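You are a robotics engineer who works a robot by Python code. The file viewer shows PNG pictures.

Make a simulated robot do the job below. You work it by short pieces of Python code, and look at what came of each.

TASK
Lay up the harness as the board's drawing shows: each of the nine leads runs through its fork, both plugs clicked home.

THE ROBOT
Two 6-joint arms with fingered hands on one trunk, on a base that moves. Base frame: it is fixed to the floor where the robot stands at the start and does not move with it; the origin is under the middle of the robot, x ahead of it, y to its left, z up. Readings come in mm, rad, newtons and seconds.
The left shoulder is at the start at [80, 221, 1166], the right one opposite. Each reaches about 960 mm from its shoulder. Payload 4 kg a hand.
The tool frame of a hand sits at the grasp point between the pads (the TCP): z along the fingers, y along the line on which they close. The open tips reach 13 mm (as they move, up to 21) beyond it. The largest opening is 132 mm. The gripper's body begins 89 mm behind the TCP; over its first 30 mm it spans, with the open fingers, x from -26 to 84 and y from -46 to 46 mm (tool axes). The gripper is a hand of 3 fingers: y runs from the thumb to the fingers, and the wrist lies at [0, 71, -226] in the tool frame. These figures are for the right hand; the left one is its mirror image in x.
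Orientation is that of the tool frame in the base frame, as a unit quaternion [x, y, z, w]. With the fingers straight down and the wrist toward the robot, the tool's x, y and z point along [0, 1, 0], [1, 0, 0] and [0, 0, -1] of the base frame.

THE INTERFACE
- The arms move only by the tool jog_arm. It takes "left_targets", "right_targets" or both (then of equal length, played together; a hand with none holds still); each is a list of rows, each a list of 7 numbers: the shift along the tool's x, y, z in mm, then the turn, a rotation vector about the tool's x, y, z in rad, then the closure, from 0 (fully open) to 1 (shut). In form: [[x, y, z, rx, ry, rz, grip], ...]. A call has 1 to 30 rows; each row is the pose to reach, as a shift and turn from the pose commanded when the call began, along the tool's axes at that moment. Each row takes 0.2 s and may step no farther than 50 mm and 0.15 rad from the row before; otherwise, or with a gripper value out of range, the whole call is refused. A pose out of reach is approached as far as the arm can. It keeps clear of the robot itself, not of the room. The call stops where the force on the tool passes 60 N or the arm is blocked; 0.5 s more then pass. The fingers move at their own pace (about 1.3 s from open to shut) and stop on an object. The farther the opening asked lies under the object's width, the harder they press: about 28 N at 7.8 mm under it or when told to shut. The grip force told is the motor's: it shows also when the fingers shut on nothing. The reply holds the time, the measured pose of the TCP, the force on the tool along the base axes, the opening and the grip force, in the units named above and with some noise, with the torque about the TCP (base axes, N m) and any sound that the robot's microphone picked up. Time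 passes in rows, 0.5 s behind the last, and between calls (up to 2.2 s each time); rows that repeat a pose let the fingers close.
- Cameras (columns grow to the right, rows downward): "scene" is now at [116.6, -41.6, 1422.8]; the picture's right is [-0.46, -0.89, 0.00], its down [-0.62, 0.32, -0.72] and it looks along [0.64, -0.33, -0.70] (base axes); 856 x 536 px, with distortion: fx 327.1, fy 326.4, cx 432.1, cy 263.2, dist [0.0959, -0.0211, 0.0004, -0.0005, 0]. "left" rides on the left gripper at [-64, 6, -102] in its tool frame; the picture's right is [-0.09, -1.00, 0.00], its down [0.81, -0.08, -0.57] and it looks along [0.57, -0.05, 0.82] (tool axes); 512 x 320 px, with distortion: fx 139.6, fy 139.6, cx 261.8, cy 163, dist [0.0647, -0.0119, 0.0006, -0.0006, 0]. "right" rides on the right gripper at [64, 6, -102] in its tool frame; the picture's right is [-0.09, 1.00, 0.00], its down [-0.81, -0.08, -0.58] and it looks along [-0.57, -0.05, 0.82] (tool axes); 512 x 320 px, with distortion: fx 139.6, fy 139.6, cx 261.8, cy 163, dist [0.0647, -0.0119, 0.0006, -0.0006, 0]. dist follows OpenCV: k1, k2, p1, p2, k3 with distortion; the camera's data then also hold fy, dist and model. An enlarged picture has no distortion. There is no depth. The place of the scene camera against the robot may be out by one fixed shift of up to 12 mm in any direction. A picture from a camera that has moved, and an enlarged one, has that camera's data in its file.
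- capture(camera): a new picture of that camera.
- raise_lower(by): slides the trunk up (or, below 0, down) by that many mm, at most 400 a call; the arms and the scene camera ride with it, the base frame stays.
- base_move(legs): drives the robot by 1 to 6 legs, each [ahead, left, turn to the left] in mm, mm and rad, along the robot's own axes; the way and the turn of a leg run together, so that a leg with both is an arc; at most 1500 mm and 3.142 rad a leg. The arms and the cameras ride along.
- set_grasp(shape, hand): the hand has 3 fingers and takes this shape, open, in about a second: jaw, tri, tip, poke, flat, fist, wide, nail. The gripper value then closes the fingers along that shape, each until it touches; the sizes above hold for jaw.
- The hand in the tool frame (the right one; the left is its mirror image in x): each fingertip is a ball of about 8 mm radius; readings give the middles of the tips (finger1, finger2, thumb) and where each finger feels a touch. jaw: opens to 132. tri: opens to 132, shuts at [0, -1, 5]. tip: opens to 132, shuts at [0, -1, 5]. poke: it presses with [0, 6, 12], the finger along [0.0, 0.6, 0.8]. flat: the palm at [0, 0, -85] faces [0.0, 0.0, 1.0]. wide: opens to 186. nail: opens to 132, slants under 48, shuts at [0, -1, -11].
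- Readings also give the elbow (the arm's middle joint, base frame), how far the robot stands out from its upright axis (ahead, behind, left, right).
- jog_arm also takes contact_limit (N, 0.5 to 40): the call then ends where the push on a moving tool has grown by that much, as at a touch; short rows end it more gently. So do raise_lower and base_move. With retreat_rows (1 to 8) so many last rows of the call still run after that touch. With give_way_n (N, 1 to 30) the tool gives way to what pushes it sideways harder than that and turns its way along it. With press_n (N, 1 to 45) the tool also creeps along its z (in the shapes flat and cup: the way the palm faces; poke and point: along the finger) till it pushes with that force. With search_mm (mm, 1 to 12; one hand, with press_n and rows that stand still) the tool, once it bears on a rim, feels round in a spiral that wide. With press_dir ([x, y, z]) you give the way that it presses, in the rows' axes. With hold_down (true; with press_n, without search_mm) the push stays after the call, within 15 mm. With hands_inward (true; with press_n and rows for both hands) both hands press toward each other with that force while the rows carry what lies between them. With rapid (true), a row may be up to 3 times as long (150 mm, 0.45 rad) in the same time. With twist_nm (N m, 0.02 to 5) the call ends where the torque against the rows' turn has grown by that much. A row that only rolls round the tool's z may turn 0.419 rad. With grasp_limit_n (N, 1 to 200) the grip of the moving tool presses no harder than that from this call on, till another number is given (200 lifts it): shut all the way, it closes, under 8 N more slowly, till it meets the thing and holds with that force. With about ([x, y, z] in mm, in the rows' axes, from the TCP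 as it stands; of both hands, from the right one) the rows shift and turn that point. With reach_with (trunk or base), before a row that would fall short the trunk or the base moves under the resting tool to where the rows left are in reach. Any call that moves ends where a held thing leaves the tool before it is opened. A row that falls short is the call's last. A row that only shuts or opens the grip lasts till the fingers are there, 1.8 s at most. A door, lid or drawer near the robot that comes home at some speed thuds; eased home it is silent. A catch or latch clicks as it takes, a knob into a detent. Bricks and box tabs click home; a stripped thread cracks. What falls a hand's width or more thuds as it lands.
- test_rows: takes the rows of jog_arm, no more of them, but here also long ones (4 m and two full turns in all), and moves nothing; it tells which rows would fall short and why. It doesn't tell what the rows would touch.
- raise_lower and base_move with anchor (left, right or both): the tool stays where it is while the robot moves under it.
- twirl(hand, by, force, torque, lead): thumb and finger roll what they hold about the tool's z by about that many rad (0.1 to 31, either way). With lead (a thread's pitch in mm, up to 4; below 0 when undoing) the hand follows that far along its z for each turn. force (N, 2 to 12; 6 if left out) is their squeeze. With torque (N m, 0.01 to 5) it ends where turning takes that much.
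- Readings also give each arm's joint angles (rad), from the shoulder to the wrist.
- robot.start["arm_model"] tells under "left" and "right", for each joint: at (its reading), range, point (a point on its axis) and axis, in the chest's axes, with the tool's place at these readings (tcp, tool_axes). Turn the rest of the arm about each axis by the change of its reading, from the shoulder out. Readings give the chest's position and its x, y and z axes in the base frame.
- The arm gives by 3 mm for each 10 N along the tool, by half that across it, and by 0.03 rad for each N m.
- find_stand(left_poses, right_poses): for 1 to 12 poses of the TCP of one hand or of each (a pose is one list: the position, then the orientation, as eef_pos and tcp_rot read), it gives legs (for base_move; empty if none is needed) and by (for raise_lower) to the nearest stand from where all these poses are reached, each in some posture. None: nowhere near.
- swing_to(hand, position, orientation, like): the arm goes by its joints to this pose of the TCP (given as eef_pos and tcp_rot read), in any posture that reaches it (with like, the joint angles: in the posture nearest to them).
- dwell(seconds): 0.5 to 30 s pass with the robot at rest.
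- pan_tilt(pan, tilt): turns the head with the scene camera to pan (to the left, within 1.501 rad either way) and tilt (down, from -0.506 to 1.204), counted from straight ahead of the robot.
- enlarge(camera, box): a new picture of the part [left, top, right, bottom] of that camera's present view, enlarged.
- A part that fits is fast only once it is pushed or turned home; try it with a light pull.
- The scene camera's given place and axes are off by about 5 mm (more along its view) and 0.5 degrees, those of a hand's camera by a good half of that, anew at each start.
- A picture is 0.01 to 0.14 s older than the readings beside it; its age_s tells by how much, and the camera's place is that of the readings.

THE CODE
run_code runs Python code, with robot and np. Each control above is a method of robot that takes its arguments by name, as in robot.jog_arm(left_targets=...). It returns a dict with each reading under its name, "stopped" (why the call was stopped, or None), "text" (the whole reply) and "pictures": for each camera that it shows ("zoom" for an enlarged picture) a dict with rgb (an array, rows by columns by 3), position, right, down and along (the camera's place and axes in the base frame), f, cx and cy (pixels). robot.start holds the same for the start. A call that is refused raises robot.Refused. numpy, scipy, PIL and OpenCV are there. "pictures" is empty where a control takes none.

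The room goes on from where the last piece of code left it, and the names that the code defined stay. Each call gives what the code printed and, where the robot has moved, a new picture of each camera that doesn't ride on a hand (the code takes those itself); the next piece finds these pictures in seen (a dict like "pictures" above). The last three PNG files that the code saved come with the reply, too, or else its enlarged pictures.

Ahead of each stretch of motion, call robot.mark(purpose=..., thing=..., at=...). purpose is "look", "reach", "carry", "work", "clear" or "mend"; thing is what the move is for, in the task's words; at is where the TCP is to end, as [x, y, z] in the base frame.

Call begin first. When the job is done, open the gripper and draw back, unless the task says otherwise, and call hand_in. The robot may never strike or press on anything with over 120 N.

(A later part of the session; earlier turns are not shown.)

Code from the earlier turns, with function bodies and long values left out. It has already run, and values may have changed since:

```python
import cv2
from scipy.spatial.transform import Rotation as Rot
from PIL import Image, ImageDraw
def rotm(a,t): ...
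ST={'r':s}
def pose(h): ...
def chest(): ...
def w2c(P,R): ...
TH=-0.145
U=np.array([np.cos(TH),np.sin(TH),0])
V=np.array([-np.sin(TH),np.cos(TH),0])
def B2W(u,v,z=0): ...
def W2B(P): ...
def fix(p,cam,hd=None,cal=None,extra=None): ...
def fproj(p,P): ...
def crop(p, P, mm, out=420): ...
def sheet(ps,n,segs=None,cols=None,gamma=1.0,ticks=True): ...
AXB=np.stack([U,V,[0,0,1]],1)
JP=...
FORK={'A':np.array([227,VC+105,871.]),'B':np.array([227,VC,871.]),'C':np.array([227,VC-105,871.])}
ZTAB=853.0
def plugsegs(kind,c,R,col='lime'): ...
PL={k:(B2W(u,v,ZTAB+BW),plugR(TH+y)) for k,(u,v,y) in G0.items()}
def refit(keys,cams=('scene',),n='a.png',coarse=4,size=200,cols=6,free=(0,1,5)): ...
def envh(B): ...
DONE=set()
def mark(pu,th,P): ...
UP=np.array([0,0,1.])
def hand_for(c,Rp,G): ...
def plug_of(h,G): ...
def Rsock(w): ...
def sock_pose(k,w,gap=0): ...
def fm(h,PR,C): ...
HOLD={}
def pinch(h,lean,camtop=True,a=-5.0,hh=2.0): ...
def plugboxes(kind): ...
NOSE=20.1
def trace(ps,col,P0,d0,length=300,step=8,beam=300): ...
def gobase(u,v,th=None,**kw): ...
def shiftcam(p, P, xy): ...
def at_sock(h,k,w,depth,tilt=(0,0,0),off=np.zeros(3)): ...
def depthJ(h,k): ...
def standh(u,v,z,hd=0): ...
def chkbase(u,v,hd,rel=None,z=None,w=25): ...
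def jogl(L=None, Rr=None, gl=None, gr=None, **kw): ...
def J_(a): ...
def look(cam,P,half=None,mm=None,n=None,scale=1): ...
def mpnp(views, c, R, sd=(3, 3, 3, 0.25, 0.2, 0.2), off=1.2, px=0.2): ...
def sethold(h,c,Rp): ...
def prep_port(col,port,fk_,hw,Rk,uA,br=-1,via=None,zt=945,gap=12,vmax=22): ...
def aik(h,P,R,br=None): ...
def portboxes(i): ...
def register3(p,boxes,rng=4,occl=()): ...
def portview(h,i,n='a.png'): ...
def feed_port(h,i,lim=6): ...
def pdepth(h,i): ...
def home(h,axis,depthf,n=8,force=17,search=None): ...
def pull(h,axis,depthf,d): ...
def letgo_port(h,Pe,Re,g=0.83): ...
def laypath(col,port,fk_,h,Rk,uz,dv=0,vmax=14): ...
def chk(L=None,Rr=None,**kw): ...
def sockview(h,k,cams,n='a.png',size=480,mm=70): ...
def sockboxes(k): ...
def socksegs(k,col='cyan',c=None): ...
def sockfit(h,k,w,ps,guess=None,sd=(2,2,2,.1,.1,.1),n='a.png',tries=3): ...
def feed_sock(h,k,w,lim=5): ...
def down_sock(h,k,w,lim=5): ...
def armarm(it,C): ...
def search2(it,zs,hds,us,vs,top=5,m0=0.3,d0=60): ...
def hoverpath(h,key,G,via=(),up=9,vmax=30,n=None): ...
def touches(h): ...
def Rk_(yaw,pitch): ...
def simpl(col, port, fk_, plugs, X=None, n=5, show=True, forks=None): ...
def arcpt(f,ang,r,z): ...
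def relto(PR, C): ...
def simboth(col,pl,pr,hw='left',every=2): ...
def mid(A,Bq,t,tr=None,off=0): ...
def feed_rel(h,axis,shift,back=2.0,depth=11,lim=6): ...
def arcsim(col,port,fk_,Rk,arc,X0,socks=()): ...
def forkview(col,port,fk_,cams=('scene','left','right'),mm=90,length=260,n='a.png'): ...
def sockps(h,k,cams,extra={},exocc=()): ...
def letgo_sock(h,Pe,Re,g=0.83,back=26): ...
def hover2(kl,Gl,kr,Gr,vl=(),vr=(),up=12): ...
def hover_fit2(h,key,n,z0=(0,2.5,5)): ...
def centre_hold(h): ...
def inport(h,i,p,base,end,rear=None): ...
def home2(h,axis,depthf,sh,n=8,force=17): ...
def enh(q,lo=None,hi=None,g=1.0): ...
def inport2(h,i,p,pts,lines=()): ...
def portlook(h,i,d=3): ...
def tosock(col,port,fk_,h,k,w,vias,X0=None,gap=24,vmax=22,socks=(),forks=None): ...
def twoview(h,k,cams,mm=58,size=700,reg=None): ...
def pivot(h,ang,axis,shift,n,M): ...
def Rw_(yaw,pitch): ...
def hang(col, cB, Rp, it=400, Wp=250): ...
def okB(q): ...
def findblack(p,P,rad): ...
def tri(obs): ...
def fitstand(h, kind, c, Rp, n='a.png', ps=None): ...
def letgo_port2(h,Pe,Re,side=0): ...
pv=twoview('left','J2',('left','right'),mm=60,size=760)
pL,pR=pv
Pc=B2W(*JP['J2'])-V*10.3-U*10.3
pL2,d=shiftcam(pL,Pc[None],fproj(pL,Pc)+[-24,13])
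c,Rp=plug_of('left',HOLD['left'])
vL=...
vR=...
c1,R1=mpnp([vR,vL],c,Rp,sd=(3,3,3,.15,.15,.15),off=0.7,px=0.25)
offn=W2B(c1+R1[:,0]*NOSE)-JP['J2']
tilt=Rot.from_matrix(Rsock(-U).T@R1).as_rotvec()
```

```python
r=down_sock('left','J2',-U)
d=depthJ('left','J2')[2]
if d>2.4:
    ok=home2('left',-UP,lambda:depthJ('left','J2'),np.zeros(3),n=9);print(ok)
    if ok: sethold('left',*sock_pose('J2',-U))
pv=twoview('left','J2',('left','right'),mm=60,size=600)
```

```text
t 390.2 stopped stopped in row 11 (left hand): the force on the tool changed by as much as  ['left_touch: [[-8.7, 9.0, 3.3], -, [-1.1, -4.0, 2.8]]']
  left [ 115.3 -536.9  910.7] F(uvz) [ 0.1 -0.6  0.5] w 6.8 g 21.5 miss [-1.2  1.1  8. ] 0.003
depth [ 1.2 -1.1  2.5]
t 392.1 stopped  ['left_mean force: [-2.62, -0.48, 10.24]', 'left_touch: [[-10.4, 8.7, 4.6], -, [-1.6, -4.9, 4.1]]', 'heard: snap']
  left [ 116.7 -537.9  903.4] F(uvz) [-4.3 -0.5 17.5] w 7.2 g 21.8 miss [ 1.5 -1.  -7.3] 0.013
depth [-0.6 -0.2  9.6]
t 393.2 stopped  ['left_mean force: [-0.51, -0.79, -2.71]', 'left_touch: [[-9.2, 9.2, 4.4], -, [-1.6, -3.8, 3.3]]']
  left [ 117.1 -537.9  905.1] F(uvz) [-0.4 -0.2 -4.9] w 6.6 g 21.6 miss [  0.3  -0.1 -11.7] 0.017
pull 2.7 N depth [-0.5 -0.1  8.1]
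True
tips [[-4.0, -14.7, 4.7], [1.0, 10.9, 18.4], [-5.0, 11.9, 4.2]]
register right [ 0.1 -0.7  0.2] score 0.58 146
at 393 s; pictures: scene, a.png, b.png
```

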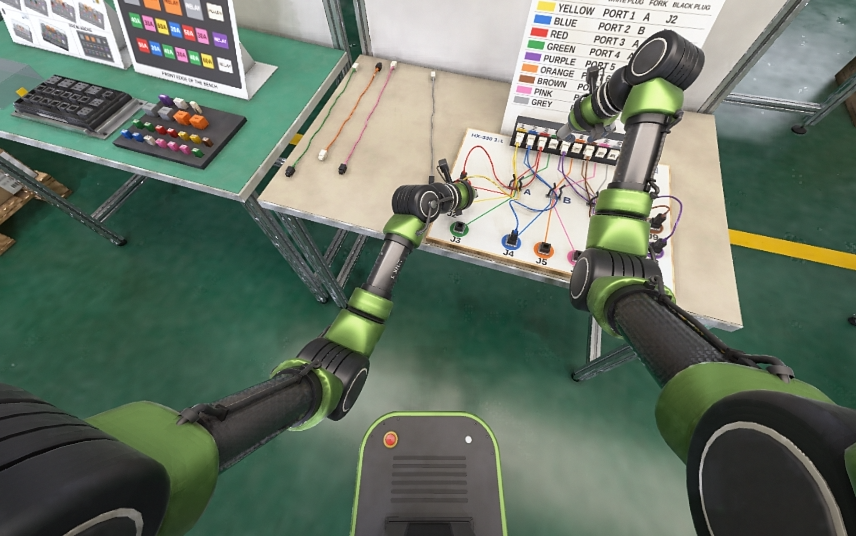

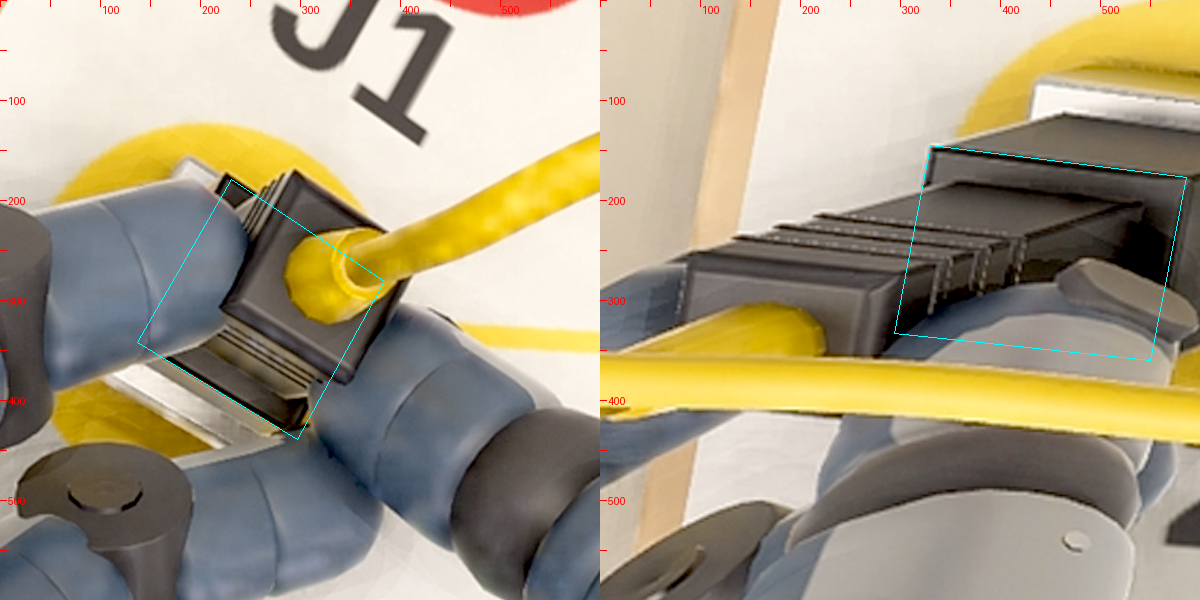

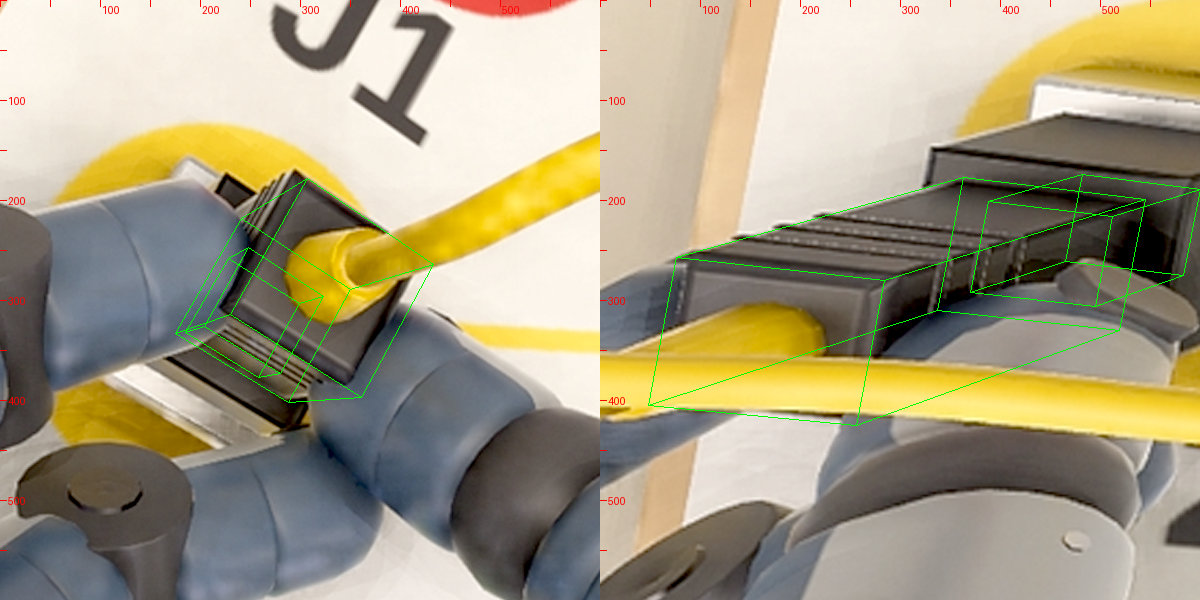

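```python
DONE.add('J2')
refit([('green','w'),('green','k'),('orange','w'),('orange','k'),('pink','w'),('pink','k')],n='a.png',size=220)
GW=pinch('right',1.0,True,a=-6.5);GK=pinch('left',.85,False,a=-6.0)
cW,RW=PL['green','w'];cK,RK=PL['green','k']
for d in(0,80):
    it=[('right',hand_for(cW-U*d,RW,GW)),('left',hand_for(cK-U*d+UP*d*.4,RK,GK)),('left',hand_for(cK,RK,GK))]
    print(d);o=search2(it,(1350,1400),(.2,.35,.5,.65),(-280,-310,-350),(-100,-160,-220,-280),top=4,d0=35)
    if o: C=standh(*o[0][1:5]);print([fm(h,PR,C) for h,PR in it])
```

```text
('green', 'w') [615.46 -34.11 860.3 ] 0.011 moved [0.5 0.4 0. ] err 0.16
('green', 'k') [108.42 -52.31 860.3 ] -3.087 moved [-1.  -0.2  0. ] err 0.13
('orange', 'w') [ 196.81 -110.95  860.3 ] -3.136 moved [-1.  -0.2  0. ] err 0.12
('orange', 'k') [ 645.14 -109.96  860.3 ] 0.01 moved [ 0.1 -0.   0. ] err 0.14
('pink', 'w') [ 671.5  -156.54  860.3 ] 0.058 moved [1.5 0.2 0. ] err 0.14
('pink', 'k') [ 163.97 -186.72  860.3 ] -3.058 moved [-0.9 -0.4  0. ] err 0.15
0
(np.float64(0.91), -280, -100, 1400, 0.5, [0.56, 0.27, 0.27], 32)
(np.float64(0.74), -280, -220, 1400, 0.65, [0.44, 0.22, 0.22], 53)
(np.float64(0.69), -310, -100, 1350, 0.5, [0.59, 0.21, 0.21], 29)
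(np.float64(0.68), -280, -100, 1400, 0.35, [0.29, 0.2, 0.2], 39)
['0.56 [0.2, 0.6, 0.9, 0.5, -0.7, 0.9]', '0.27 [-0.7, 0.7, 0.8, -2.5, 1.7, -0.6]', '0.27 [-0.7, 0.7, 0.8, -2.5, 1.7, -0.6]']
80
(np.float64(0.26), -310, -100, 1400, 0.35, [0.57, 0.08, 0.26], 35)
(np.float64(0.26), -280, -100, 1400, 0.5, [0.67, 0.08, 0.27], 24)
(np.float64(0.21), -280, -100, 1400, 0.35, [0.61, 0.06, 0.2], 33)
(np.float64(0.19), -310, -100, 1400, 0.2, [0.42, 0.06, 0.19], 40)
['0.57 [-0.0, 0.5, 1.0, 0.4, -0.7, 1.0]', '0.08 [-0.6, 0.4, 1.3, -2.4, 1.9, -0.4]', '0.26 [-0.6, 0.6, 0.8, -2.5, 1.7, -0.6]']
at 393 s; pictures: a.png
```

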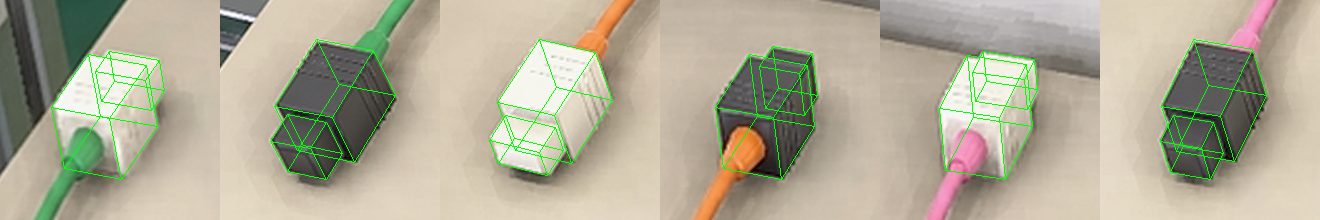

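```python
p0=robot.capture(camera='scene')['pictures']['scene'];p=fix(p0,'scene')
def back(p,xy,z):
    x=np.array([[xy]],float);K=np.array([[p['f'],0,p['cx']],[0,p.get('fy',p['f']),p['cy']],[0,0,1]])
    n=cv2.undistortPoints(x,K,np.array(p.get('dist') or [0]*5,float))[0,0];d=p['along']+p['right']*n[0]+p['down']*n[1]
    return W2B(p['position']+d*(z-p['position'][2])/d[2]).round()
print([back(p,xy,0).tolist() for xy in((322,300),(344,306))])
for z in(250,350): print(z,[(np.array(w2c(B2W(*back(p,xy,z)),np.eye(3))[0][:2])).round().tolist() for xy in((430,412),(480,418),(497,440),(503,500),(360,440))])
print(ST['r']['stands out'])
GK=pinch('left',.82,False,a=-6.0)
it=[('right',hand_for(cW,RW,GW)),('left',hand_for(cK,RK,GK))]
o=search2(it,(1350,),(.45,.55,.65,.75),(-290,-320,-350),(-100,-150,-200,-250),top=8,d0=35)
```

```text
Traceback (most recent call last):
  File "code235", line 6, in <module>
    print([back(p,xy,0).tolist() for xy in((322,300),(344,306))])
           ~~~~^^^^^^^^
  File "code235", line 4, in back
    n=cv2.undistortPoints(x,K,np.array(p.get('dist') or [0]*5,float))[0,0];d=p['along']+p['right']*n[0]+p['down']*n[1]
                                       ^^^^^^^^^^^^^^^^^^^^^^
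ValueError: The truth value of an array with more than one element is ambiguous. Use a.any() or a.all()
at 393 s; pictures: none, as the robot has not moved
```

```python
def back(p,xy,z):
    x=np.array([[xy]],float);K=np.array([[p['f'],0,p['cx']],[0,p.get('fy',p['f']),p['cy']],[0,0,1]])
    D=p.get('dist');D=np.zeros(5) if D is None else np.array(D,float)
    n=cv2.undistortPoints(x,K,D)[0,0];d=p['along']+p['right']*n[0]+p['down']*n[1]
    return W2B(p['position']+d*(z-p['position'][2])/d[2]).round()
print([back(p,xy,0).tolist() for xy in((322,300),(344,306))])
for z in(250,350): print(z,[(np.array(w2c(B2W(*back(p,xy,z)),np.eye(3))[0][:2])).round().tolist() for xy in((430,412),(480,418),(497,440),(503,500),(360,440))])
GK=pinch('left',.82,False,a=-6.0)
it=[('right',hand_for(cW,RW,GW)),('left',hand_for(cK,RK,GK))]
o=search2(it,(1350,),(.45,.55,.65,.75),(-290,-320,-350),(-100,-150,-200,-250),top=8,d0=35)
```

```text
[[27.0, 81.0, 3.0], [29.0, -38.0, 3.0]]
250 [[236.0, -3.0], [217.0, -182.0], [152.0, -235.0], [-9.0, -236.0], [151.0, 238.0]]
350 [[226.0, -3.0], [210.0, -169.0], [148.0, -218.0], [1.0, -218.0], [148.0, 219.0]]
(0.77, -320, -100, 1350, 0.55, [0.6, 0.27], 27)
(np.float64(0.67), -320, -100, 1350, 0.45, [0.43, 0.2], 31)
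(np.float64(0.63), -320, -150, 1350, 0.55, [0.47, 0.19], 40)
(0.63, -290, -150, 1350, 0.75, [0.75, 0.23], 22)
(np.float64(0.59), -290, -100, 1350, 0.55, [0.72, 0.18], 22)
(np.float64(0.58), -290, -200, 1350, 0.75, [0.68, 0.17], 42)
(np.float64(0.52), -290, -150, 1350, 0.65, [0.7, 0.16], 32)
(np.float64(0.46), -290, -100, 1350, 0.45, [0.65, 0.14], 31)
at 393 s; pictures: none, as the robot has not moved
```

```python
SG=(-320,-130,1350,.55);CG=standh(*SG);print([fm(h,PR,CG) for h,PR in it],armarm(it,CG))
P,R=pose('left');Pe=B2W(45,-540,1030);Re=mid((P,R),relto(it[1][1],CG),.25)[1]
print(fm('left',(Pe,Re),chest()))
mark('clear','yellow lead black plug',Pe)
r=letgo_sock('left',Pe,Re)
ps=[look(cm,B2W(170,-630,900),mm=440) for cm in('scene','right','left')]
pb=trace(ps,'yellow',B2W(*FORK['A'])+UP*10+V*8,-U,230);YL=np.array([W2B(x) for x in pb]);print(YL[::3].round().tolist())
sheet([crop(p,B2W(170,-630,900),260,460) for p in ps],'a.png',[(a,b,'red') for a,b in zip(pb[::2],pb[1::2])],ticks=False)
chkbase(SG[0],SG[1],SG[3])
```

```text
['0.53 [0.2, 0.7, 0.8, 0.5, -0.8, 1.0]', '0.22 [-0.7, 0.8, 0.7, -2.5, 1.8, -0.7]'] 35.223265078587616
0.22 [-0.4, 0.5, 1.8, -2.6, 1.6, -0.9]
left 8 rows; joint margin 0.21@6 jump 0.18 clear tips 18@0 fingers 42 body 71 cam 129 arm 943 q_end [-0.41  0.49  0.    1.81 -2.65  1.62 -0.92]
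arm-arm 192@5
t 396.0 stopped  []
  left [  45.9 -539.9 1032.9] F(uvz) [-0.3 -0.2  0.8] w 20.4 g 0.2 miss [0.9 0.1 2.9] 0.007
[[227.0, -666.0, 881.0], [203.0, -667.0, 882.0], [187.0, -652.0, 874.0], [178.0, -630.0, 873.0], [166.0, -609.0, 873.0], [155.0, -588.0, 873.0], [144.0, -567.0, 873.0], [125.0, -552.0, 873.0], [107.0, -538.0, 873.0], [109.0, -517.0, 883.0]]
base way {'left': (117, 19, 0.21, [226.0, 146.0, 1032.0]), 'right': (152, 0, 0.16, [497.0, -31.0, 1039.0])}
at 396 s; pictures: scene, a.png
```

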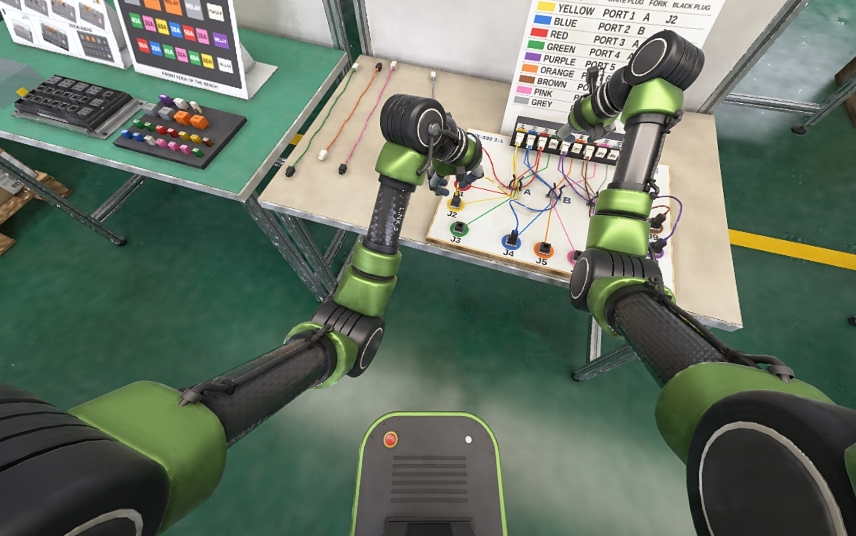

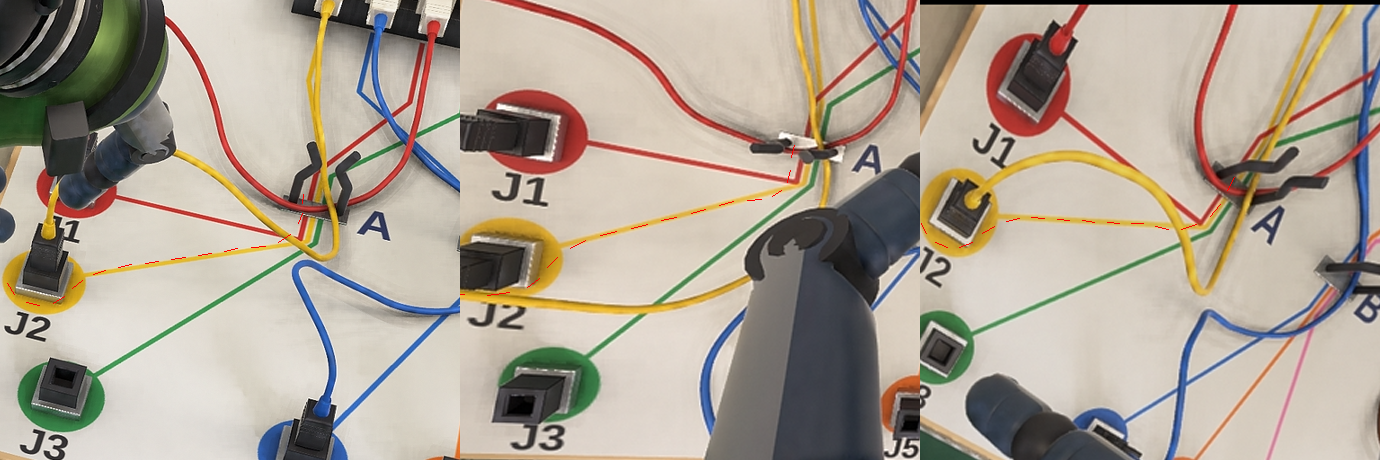

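```python
p=robot.capture(camera='scene')['pictures']['scene'];Image.fromarray(p['rgb']).resize((1284,804)).save('a.png')
```

```text
at 396 s; pictures: a.png
```

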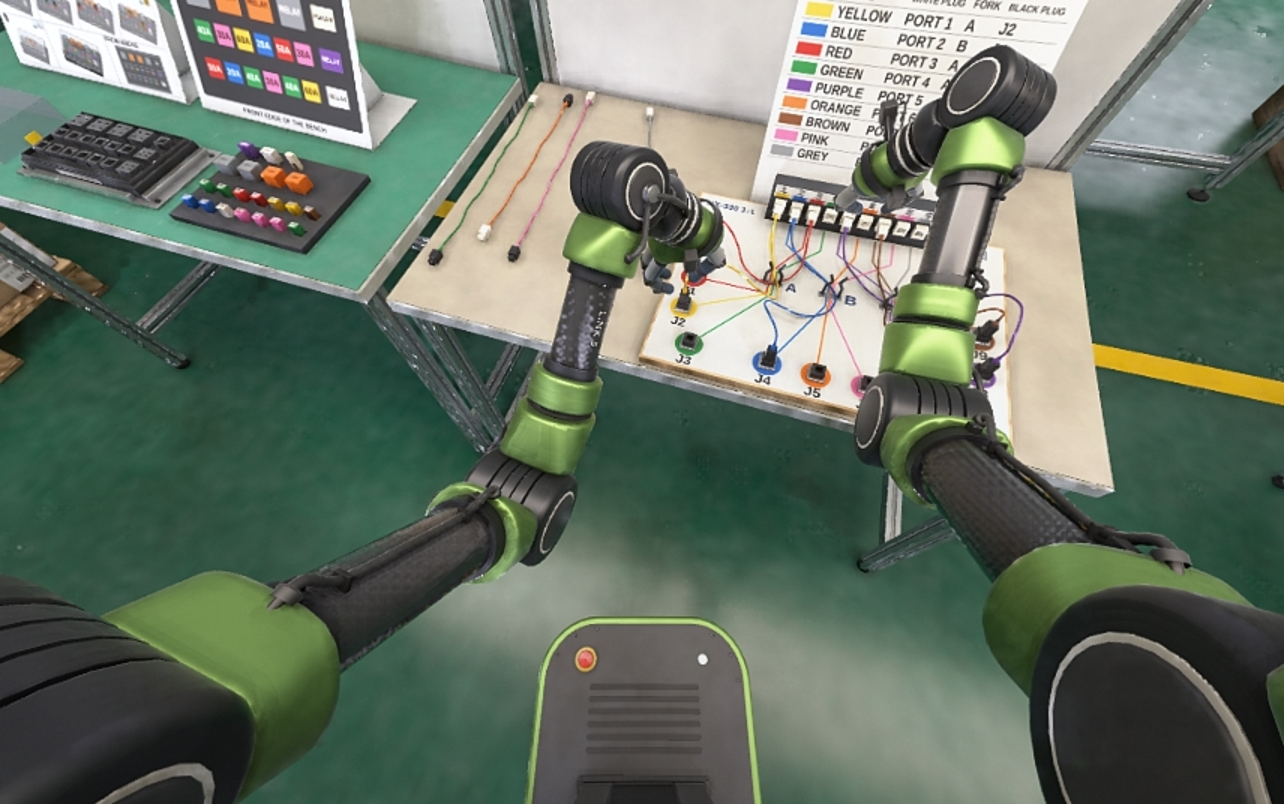

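```python
print(ST['r']['right_fingertips'],ST['r']['left_fingertips'])
P,R=pose('right');Pl,Rl=pose('left')
a=crop(look('right',P-R[:,2]*25,mm=200),P-R[:,2]*25,120,600)
b=crop(look('scene',P-R[:,2]*35,mm=260),P-R[:,2]*35,150,600)
c=crop(look('scene',Pl-Rl[:,2]*35,mm=260),Pl-Rl[:,2]*35,150,600)
d=crop(look('left',P-R[:,2]*35,mm=260),P-R[:,2]*35,150,600)
sheet([a,b,c,d],'a.png',cols=2)
```

```text
[[12.1, 18.6, 5.3], [-12.3, 19.8, 5.2], [-0.7, -19.5, 4.5]] [[-12.8, 18.8, 6.4], [12.0, 18.5, 5.9], [-0.3, -19.7, 4.3]]
at 396 s; pictures: a.png
```

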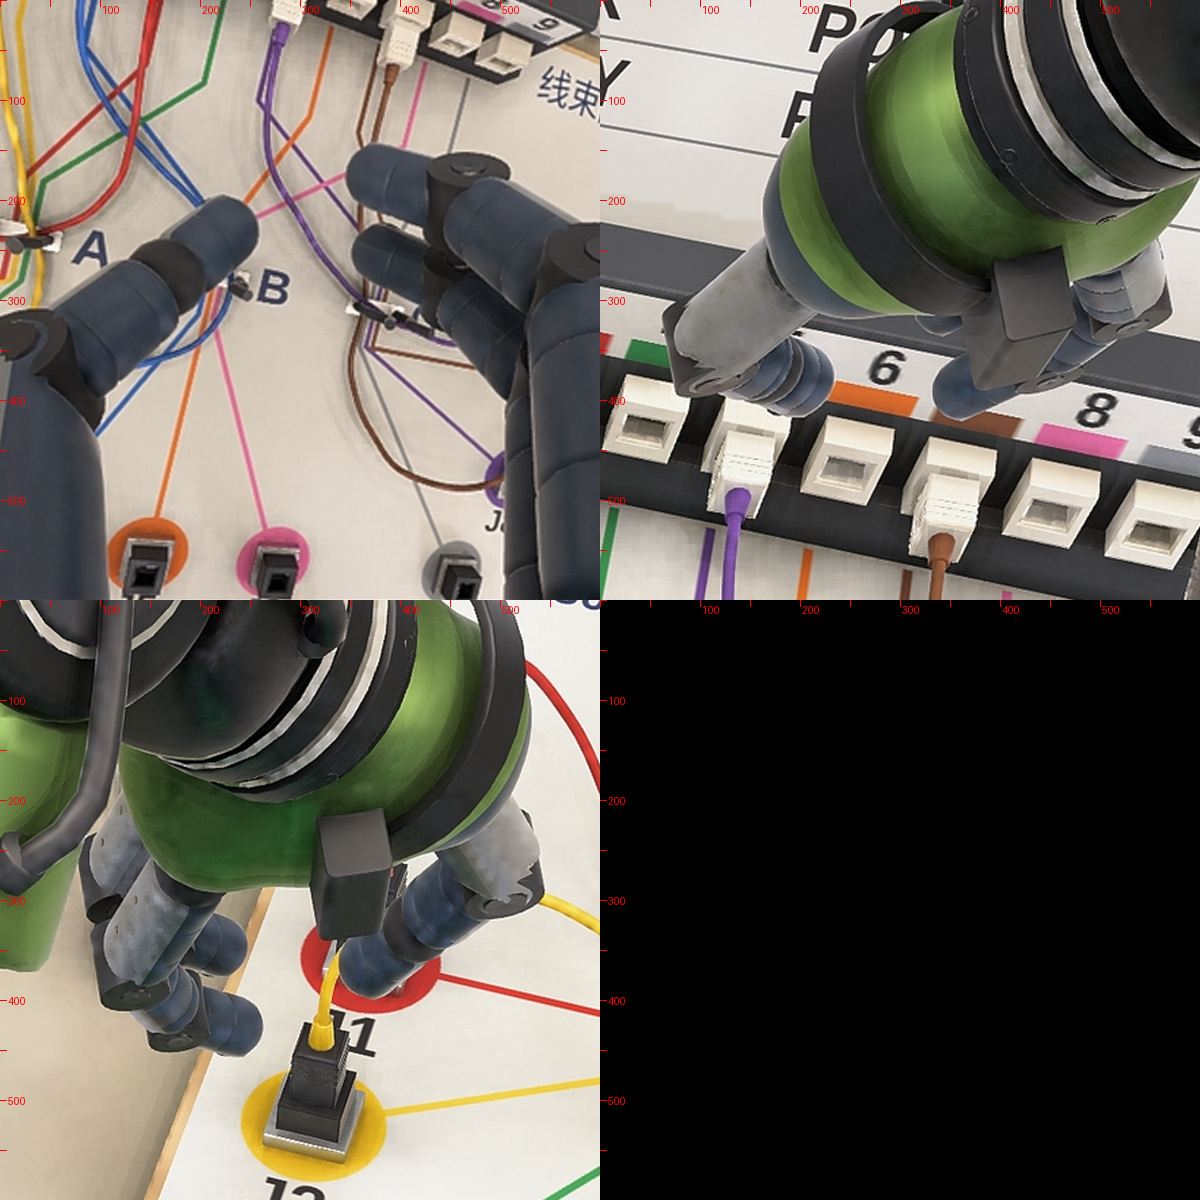

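```python
P,R=pose('right')
def bp(p,xy,xplane):
    d=p['along']+p['right']*(xy[0]-p['cx'])/p['f']+p['down']*(xy[1]-p['cy'])/p.get('fy',p['f']);o=R.T@(p['position']-P);d=R.T@d;return (o+d*(xplane-o[0])/d[0]).round(1)
a=crop(look('right',P-R[:,2]*25,mm=200),P-R[:,2]*25,120,1000)
tips=ST['r']['right_fingertips'];print([fproj(a,P+R@np.array(t))[0].round() for t in tips])
sheet([enh(a,g=.7)],'a.png')
k=1000/600
print('f1 joint top',bp(a,np.array([468,170])*k,21),'f1 pip top',bp(a,np.array([592,245])*k,22),'thumb joint',bp(a,np.array([165,280])*k,0),'thumb pip top',bp(a,np.array([18,345])*k,11))
print(plugboxes('w'),plugboxes('k'))
```

```text
[array([625., 285.]), array([633., 425.]), array([374., 384.])]
f1 joint top [ 21.   33.5 -15.5] f1 pip top [ 22.   42.5 -42.9] thumb joint [  0.  -29.9 -15.4] thumb pip top [ 11.  -43.9 -44. ]
[[(-11, 11), (-7.3, 7.3), (-7.3, 7.3)], [(11, 19.5), (-6.4, 6.4), (-3.5, 3.5)]] [[(-11, 11), (-7.3, 7.3), (-7.3, 7.3)], [(11, 19.5), (-5, 5), (-5, 5)]]
at 396 s; pictures: a.png
```

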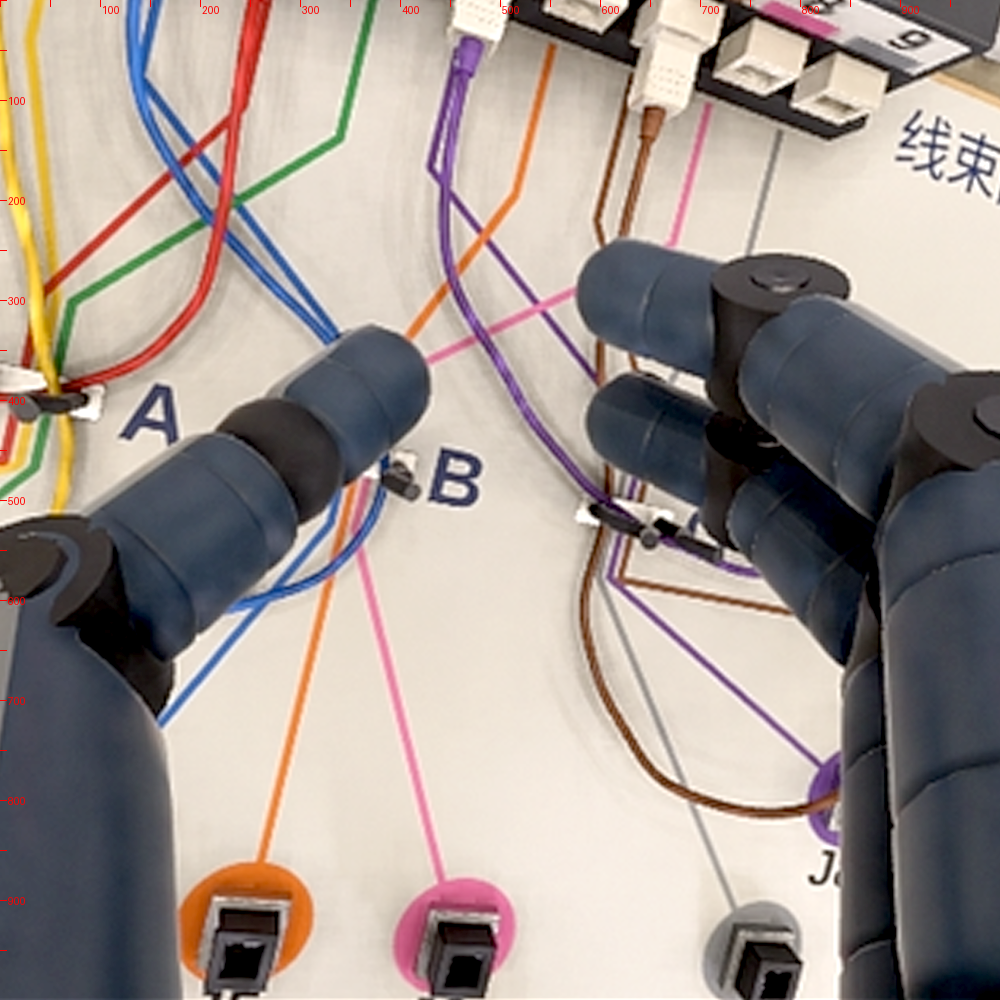

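```python
def boxd(p,lo,hi): return np.linalg.norm(np.maximum(0,np.maximum(lo-p,p-hi)),axis=-1)
def gclear(G,short=0,dT=(0,-11.5,-19.3),dF=(0,16.5,-19.5),rT=9,rF=8):
    t,Rh,fx=G;out=[]
    for tip,d,r in((np.array([0,-12.8,2.7]),dT,rT),(np.array([fx,13.3,5.2]),dF,rF),(np.array([-fx,11,5.2]),dF,rF)):
        pts=t+(tip+np.linspace(0,1.5,31)[:,None]*np.array(d))@Rh.T-[short,0,0]
        out.append(min(boxd(pts,np.array([-11,s*31.9-7.3,-7.3]),np.array([11,s*31.9+7.3,7.3])).min() for s in(1,-1))-r)
    return np.round(out,1)
def gtips(G): 
    t,Rh,fx=G;return [(t+Rh@np.array(x)).round(1).tolist() for x in([0,-12.8,2.7],[fx,13.3,5.2],[-fx,11,5.2])]
def gturn(G,yaw=0,roll=0):
    t,Rh,fx=G;T=np.array([0,-12.8,2.7]);F=np.array([fx,13.3,5.2]);m=t+Rh@(T+(F-T)*.523);Q=rotm([0,0,1],yaw)@rotm([1,0,0],roll);return m+Q@(t-m),Q@Rh,fx
G=pinch('right',1.0,True,a=-6);print(gtips(G),[(s,gclear(G,s).tolist()) for s in(0,2,4,6,8)])
for lean in(.8,1.0,1.2):
  for a_ in(-6,-8,-9,-10):
    for yw in(0,.07,.14):
        G=gturn(pinch('right',lean,True,a=a_),yw);print(lean,a_,yw,gtips(G)[:2],gclear(G))
```

```text
[[-6.0, 15.1, 2.0], [-6.0, -13.8, 2.0], [6.1, -1.7, 19.0]] [(0, [-3.9, -2.5, 17.3]), (2, [-2.8, -1.7, 17.3]), (4, [-1.6, -0.7, 17.3]), (6, [-0.5, 0.5, 17.3]), (8, [0.6, 1.9, 17.3])]
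0.8 -6 0 [[-6.0, 15.1, 2.0], [-6.0, -13.8, 2.0]] [-4.3 -2.  16. ]
0.8 -6 0.07 [[-7.1, 15.0, 2.0], [-5.0, -13.7, 2.0]] [-3.  -2.3 16.7]
0.8 -6 0.14 [[-8.1, 14.9, 2.0], [-4.1, -13.6, 2.0]] [-1.8 -2.4 17.4]
0.8 -8 0 [[-8.0, 15.1, 2.0], [-8.0, -13.8, 2.0]] [-3.1 -1.8 16. ]
0.8 -8 0.07 [[-9.1, 15.0, 2.0], [-7.0, -13.7, 2.0]] [-1.9 -2.3 16.7]
0.8 -8 0.14 [[-10.1, 14.9, 2.0], [-6.1, -13.6, 2.0]] [-0.9 -2.4 17.4]
0.8 -9 0 [[-9.0, 15.1, 2.0], [-9.0, -13.8, 2.0]] [-2.5 -1.6 16. ]
0.8 -9 0.07 [[-10.1, 15.0, 2.0], [-8.0, -13.7, 2.0]] [-1.4 -2.1 16.7]
0.8 -9 0.14 [[-11.1, 14.9, 2.0], [-7.1, -13.6, 2.0]] [-0.4 -2.4 17.4]
0.8 -10 0 [[-10.0, 15.1, 2.0], [-10.0, -13.8, 2.0]] [-1.9 -1.2 16. ]
0.8 -10 0.07 [[-11.1, 15.0, 2.0], [-9.0, -13.7, 2.0]] [-0.9 -1.9 16.7]
0.8 -10 0.14 [[-12.1, 14.9, 2.0], [-8.1, -13.6, 2.0]] [ 0.1 -2.3 17.4]
1.0 -6 0 [[-6.0, 15.1, 2.0], [-6.0, -13.8, 2.0]] [-3.9 -2.5 17.3]
1.0 -6 0.07 [[-7.1, 15.0, 2.0], [-5.0, -13.7, 2.0]] [-2.7 -3.  17.7]
1.0 -6 0.14 [[-8.1, 14.9, 2.0], [-4.1, -13.6, 2.0]] [-1.6 -3.3 18.2]
1.0 -8 0 [[-8.0, 15.1, 2.0], [-8.0, -13.8, 2.0]] [-2.8 -1.7 17.3]
1.0 -8 0.07 [[-9.1, 15.0, 2.0], [-7.0, -13.7, 2.0]] [-1.7 -2.6 17.7]
1.0 -8 0.14 [[-10.1, 14.9, 2.0], [-6.1, -13.6, 2.0]] [-0.7 -3.2 18.2]
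1.0 -9 0 [[-9.0, 15.1, 2.0], [-9.0, -13.8, 2.0]] [-2.2 -1.3 17.3]
1.0 -9 0.07 [[-10.1, 15.0, 2.0], [-8.0, -13.7, 2.0]] [-1.2 -2.2 17.7]
1.0 -9 0.14 [[-11.1, 14.9, 2.0], [-7.1, -13.6, 2.0]] [-0.2 -3.  18.2]
1.0 -10 0 [[-10.0, 15.1, 2.0], [-10.0, -13.8, 2.0]] [-1.6 -0.7 17.3]
1.0 -10 0.07 [[-11.1, 15.0, 2.0], [-9.0, -13.7, 2.0]] [-0.7 -1.7 17.7]
1.0 -10 0.14 [[-12.1, 14.9, 2.0], [-8.1, -13.6, 2.0]] [ 0.2 -2.6 18.2]
1.2 -6 0 [[-6.0, 15.1, 2.0], [-6.0, -13.8, 2.0]] [-3.7 -2.4 18.1]
1.2 -6 0.07 [[-7.1, 15.0, 2.0], [-5.0, -13.7, 2.0]] [-2.5 -3.5 18.2]
1.2 -6 0.14 [[-8.1, 14.9, 2.0], [-4.1, -13.6, 2.0]] [-1.4 -4.4 18.4]
1.2 -8 0 [[-8.0, 15.1, 2.0], [-8.0, -13.8, 2.0]] [-2.6 -1.3 18.1]
1.2 -8 0.07 [[-9.1, 15.0, 2.0], [-7.0, -13.7, 2.0]] [-1.5 -2.5 18.2]
1.2 -8 0.14 [[-10.1, 14.9, 2.0], [-6.1, -13.6, 2.0]] [-0.6 -3.6 18.4]
1.2 -9 0 [[-9.0, 15.1, 2.0], [-9.0, -13.8, 2.0]] [-2.1 -0.7 18.1]
1.2 -9 0.07 [[-10.1, 15.0, 2.0], [-8.0, -13.7, 2.0]] [-1.1 -1.9 18.2]
1.2 -9 0.14 [[-11.1, 14.9, 2.0], [-7.1, -13.6, 2.0]] [-0.2 -3.  18.4]
1.2 -10 0 [[-10.0, 15.1, 2.0], [-10.0, -13.8, 2.0]] [-1.5 -0.1 18.1]
1.2 -10 0.07 [[-11.1, 15.0, 2.0], [-9.0, -13.7, 2.0]] [-0.6 -1.3 18.2]
1.2 -10 0.14 [[-12.1, 14.9, 2.0], [-8.1, -13.6, 2.0]] [ 0.3 -2.4 18.4]
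at 396 s; pictures: none, as the robot has not moved
```

```python
GW=gturn(pinch('right',1.0,True,a=-9.3),.08);print(gtips(GW),gclear(GW))
C=standh(*SG);A=hand_for(*PL[('green','w')],GW);Bk=hand_for(*PL[('green','k')],GK)
print(fm('right',A,C),fm('left',Bk,C),armarm([('left',Bk),('right',A)],C))
if chkbase(SG[0],SG[1],SG[3]):
    mark('reach','green lead, white and black plug',A[0]);gobase(SG[0],SG[1],TH+SG[3])
    refit([('green','w'),('green','k')],size=300)
    pl,pr,ok=hover2(('green','k'),GK,('green','w'),GW);print(ok,len(pl))
```

```text
[[-10.5, 15.0, 2.0], [-8.2, -13.7, 2.0], [2.9, -0.7, 19.0]] [-0.9 -2.2 17.8]
0.55 [0.2, 0.7, 0.9, 0.5, -0.8, 0.9] 0.22 [-0.7, 0.8, 0.7, -2.5, 1.8, -0.7] 44.069412892010746
base way {'left': (117, 19, 0.21, [226.0, 146.0, 1032.0]), 'right': (152, 0, 0.16, [497.0, -31.0, 1039.0])}
t 400.1 stopped  []
  left [ 217.4  142.  1032.8] F(uvz) [0.8 0.2 0.8] w 20.4 g 0.1
  right [ 490.4  -36.6 1040.4] F(uvz) [ 0.2 -0.2  0. ] w 22.8 g 0.0
base [-325.96 -129.88] 0.544
('green', 'w') [614.88 -34.15 860.3 ] 0.033 moved [-0.6 -0.   0. ] err 0.17
('green', 'k') [107.71 -52.62 860.3 ] -3.11 moved [-0.7 -0.3  0. ] err 0.13
(np.float64(35.72011373638307), 0.1409022193352268) (np.float64(23.28570527883144), 0.06412420521414644)
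left 12 rows; joint margin 0.04@6 jump 0.24 clear tips -8@11 fingers 11 body 44 cam 24 arm 142 q_end [-0.71  0.84  0.    0.63 -2.5   1.8  -0.69]
right 12 rows; joint margin 0.23@0 jump 0.12 clear tips -8@11 fingers -15 body 25 cam 88 arm 128 q_end [ 0.24  0.68  0.    0.83  0.56 -0.84  0.83]
arm-arm 22@7
test: every row is in reach
True 12
at 400 s; pictures: scene, a.png
```

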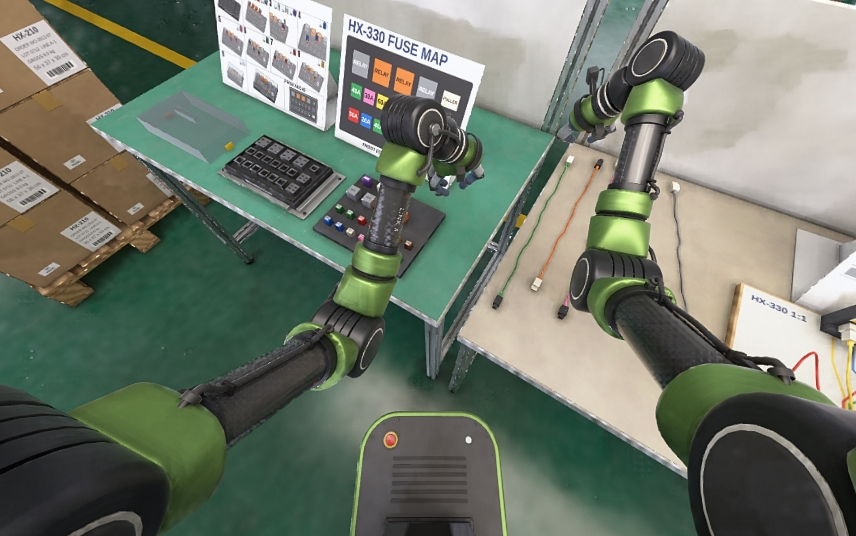

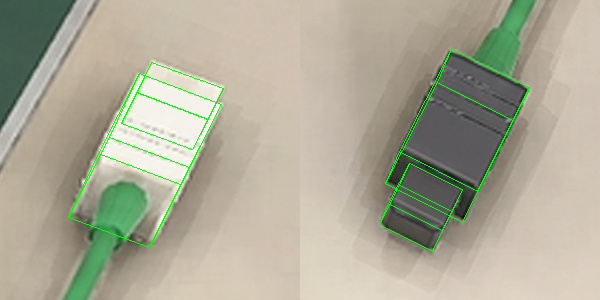

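```python
c=PL[('green','w')][0]
a=crop(look('scene',c,mm=420),c,260,600);b=crop(look('right',c,mm=420),c,260,600)
sg=[(B2W(u,v,853),B2W(u+50,v,853),'red') for u in range(450,700,50) for v in(-18,)]+[(B2W(u,v,853),B2W(u+50,v,853),'blue') for u in range(450,700,50) for v in(30,)]
sheet([a,b],'a.png',sg)
c_,Cm=chest()
for P,R in pl: print(W2B(P).round(),fm('left',(P,R),(c_,Cm)))
```

```text
[ 204.  117. 1030.] 0.20 [-0.5, 0.5, 1.8, -2.7, 1.7, -0.9]
[ 189.   88. 1026.] 0.19 [-0.5, 0.5, 1.8, -2.7, 1.8, -0.8]
[ 172.   57. 1019.] 0.17 [-0.6, 0.5, 1.8, -2.7, 1.8, -0.7]
[ 156.   26. 1009.] 0.11 [-0.6, 0.6, 1.7, -2.7, 1.9, -0.6]
[142.  -1. 996.] 0.07 [-0.6, 0.6, 1.6, -2.6, 1.9, -0.6]
[130. -24. 981.] 0.05 [-0.7, 0.6, 1.5, -2.6, 2.0, -0.5]
[121. -41. 965.] 0.04 [-0.7, 0.7, 1.3, -2.5, 2.0, -0.5]
[115. -52. 948.] 0.04 [-0.7, 0.7, 1.1, -2.5, 2.0, -0.5]
[113. -56. 932.] 0.07 [-0.7, 0.8, 0.9, -2.5, 1.9, -0.6]
[113. -56. 915.] 0.11 [-0.7, 0.8, 0.8, -2.5, 1.9, -0.6]
[113. -56. 897.] 0.16 [-0.7, 0.8, 0.7, -2.5, 1.8, -0.6]
[113. -56. 881.] 0.21 [-0.7, 0.8, 0.6, -2.5, 1.8, -0.7]
at 400 s; pictures: a.png
```

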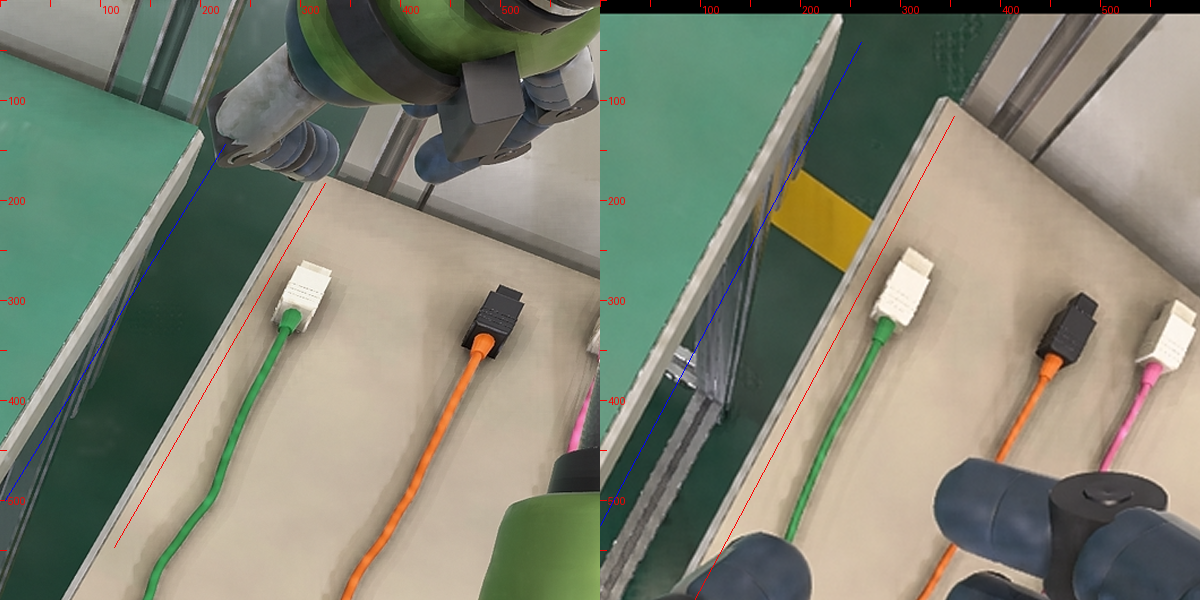

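```python
def ray(p,xy):
    d=p['along']+p['right']*(xy[0]-p['cx'])/p['f']+p['down']*(xy[1]-p['cy'])/p.get('fy',p['f']);return p['position'],d/np.linalg.norm(d)
def tri(*vs):
    A_=np.zeros((3,3));b_=np.zeros(3)
    for p,xy in vs:
        o,d=ray(p,xy);M=np.eye(3)-np.outer(d,d);A_+=M;b_+=M@o
    return np.linalg.solve(A_,b_)
nb=W2B(tri((a,(197,131)),(b,(233,16))));print('neighbour corner',nb.round(),'own corner',W2B(tri((a,(312,177)),(b,(349,97)))).round())
_envh0=envh
def envh(B):
    h=_envh0(B);u,v=B[:,0],B[:,1]
    return np.where((u>0)&(u<=700)&(v>10)&(v<nb[1]-8),ZTAB,h)
pl,pr,ok=hover2(('green','k'),GK,('green','w'),GW)
if ok and nb[1]>38:
    jogl(pl,pr,0.835,0.835)
    rw,pw=hover_fit2('right',('green','w'),'a.png');rk,pk=hover_fit2('left',('green','k'),'b.png')
```

```text
neighbour corner [701.  44. 854.] own corner [711. -11. 845.]
(np.float64(35.72011373638307), 0.1409022193352268) (np.float64(23.28570527883144), 0.06412420521414644)
left 12 rows; joint margin 0.04@6 jump 0.24 clear tips -8@11 fingers 11 body 44 cam 24 arm 160 q_end [-0.71  0.84  0.    0.63 -2.5   1.8  -0.69]
right 12 rows; joint margin 0.23@0 jump 0.12 clear tips -8@11 fingers 5 body 29 cam 89 arm 128 q_end [ 0.24  0.68  0.    0.83  0.56 -0.84  0.83]
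arm-arm 22@7
test: every row is in reach
t 403.2 stopped  []
  left [115.3 -56.7 878.9] F(uvz) [-0.6  0.2 -0.4] w 20.4 g 0.0 miss [ 2.4 -0.5 -1.8] 0.006
  right [605.3 -30.9 880.4] F(uvz) [-0.2 -0.5 -0.5] w 22.7 g 0.1 miss [ 0.4 -0.1 -0.4] 0.002
  [-1.6  1.5  4.7] 0.112 err 0.152
  [ 0.9 -0.1  0.9] 0.1 err 0.121
  [ 2.5 -0.4 -1.5] 0.122 err 0.162
  [-0.   0.9 -0.6] -3.11 err 0.199
  [-0.   1.   2.2] -3.11 err 0.109
  [-0.   1.   6.4] -3.11 err 0.109
at 403 s; pictures: scene, a.png, b.png
```

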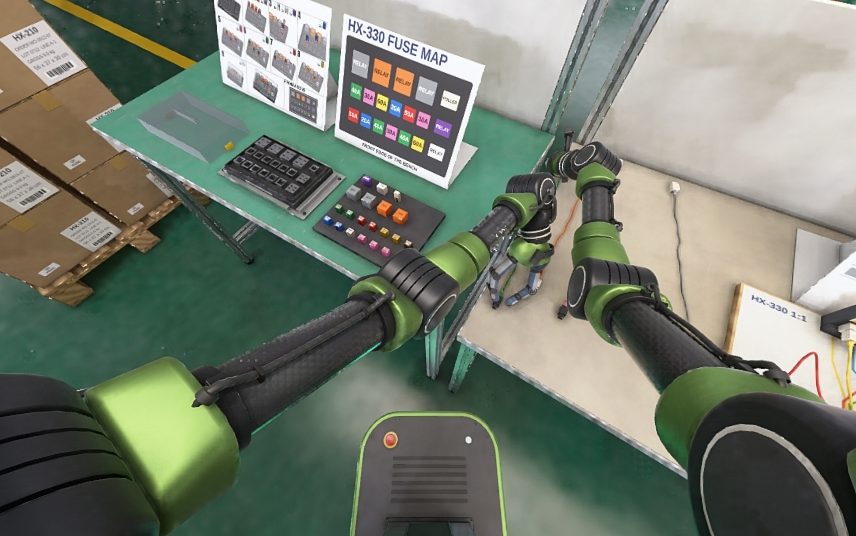

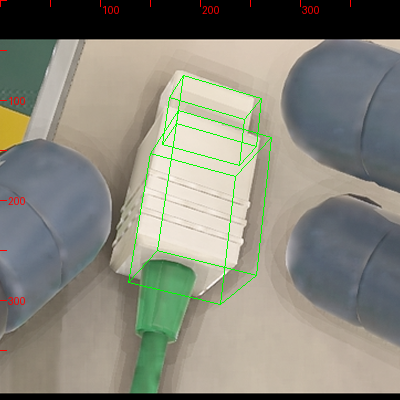

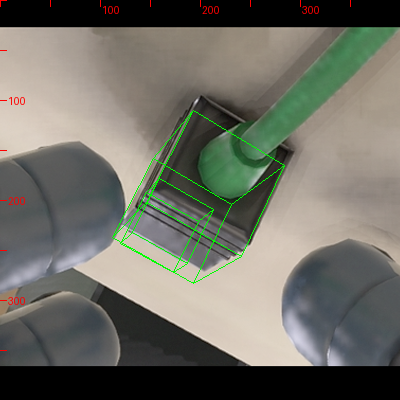

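```python
c,Rp=PL[('green','w')];qw=crop(pw,c+Rp[:,0]*3,44,800);ck,Rk0=PL[('green','k')];qk=crop(pk,ck,44,800)
sheet([enh(qw,g=1.6)],'a.png');sheet([enh(qk,g=.6)],'b.png')
print(fproj(qw,c+np.array([(-11,7.3,7.3),(-11,-7.3,7.3),(-11,7.3,-7.3),(11,7.3,7.3),(11,-7.3,7.3),(19.6,6.1,3.4),(19.6,-6.1,3.4)])@Rp.T).round())
```

```text
[[260. 547.]
 [529. 632.]
 [185. 633.]
 [346. 174.]
 [596. 262.]
 [374.  83.]
 [573. 155.]]
at 403 s; pictures: a.png, b.png
```

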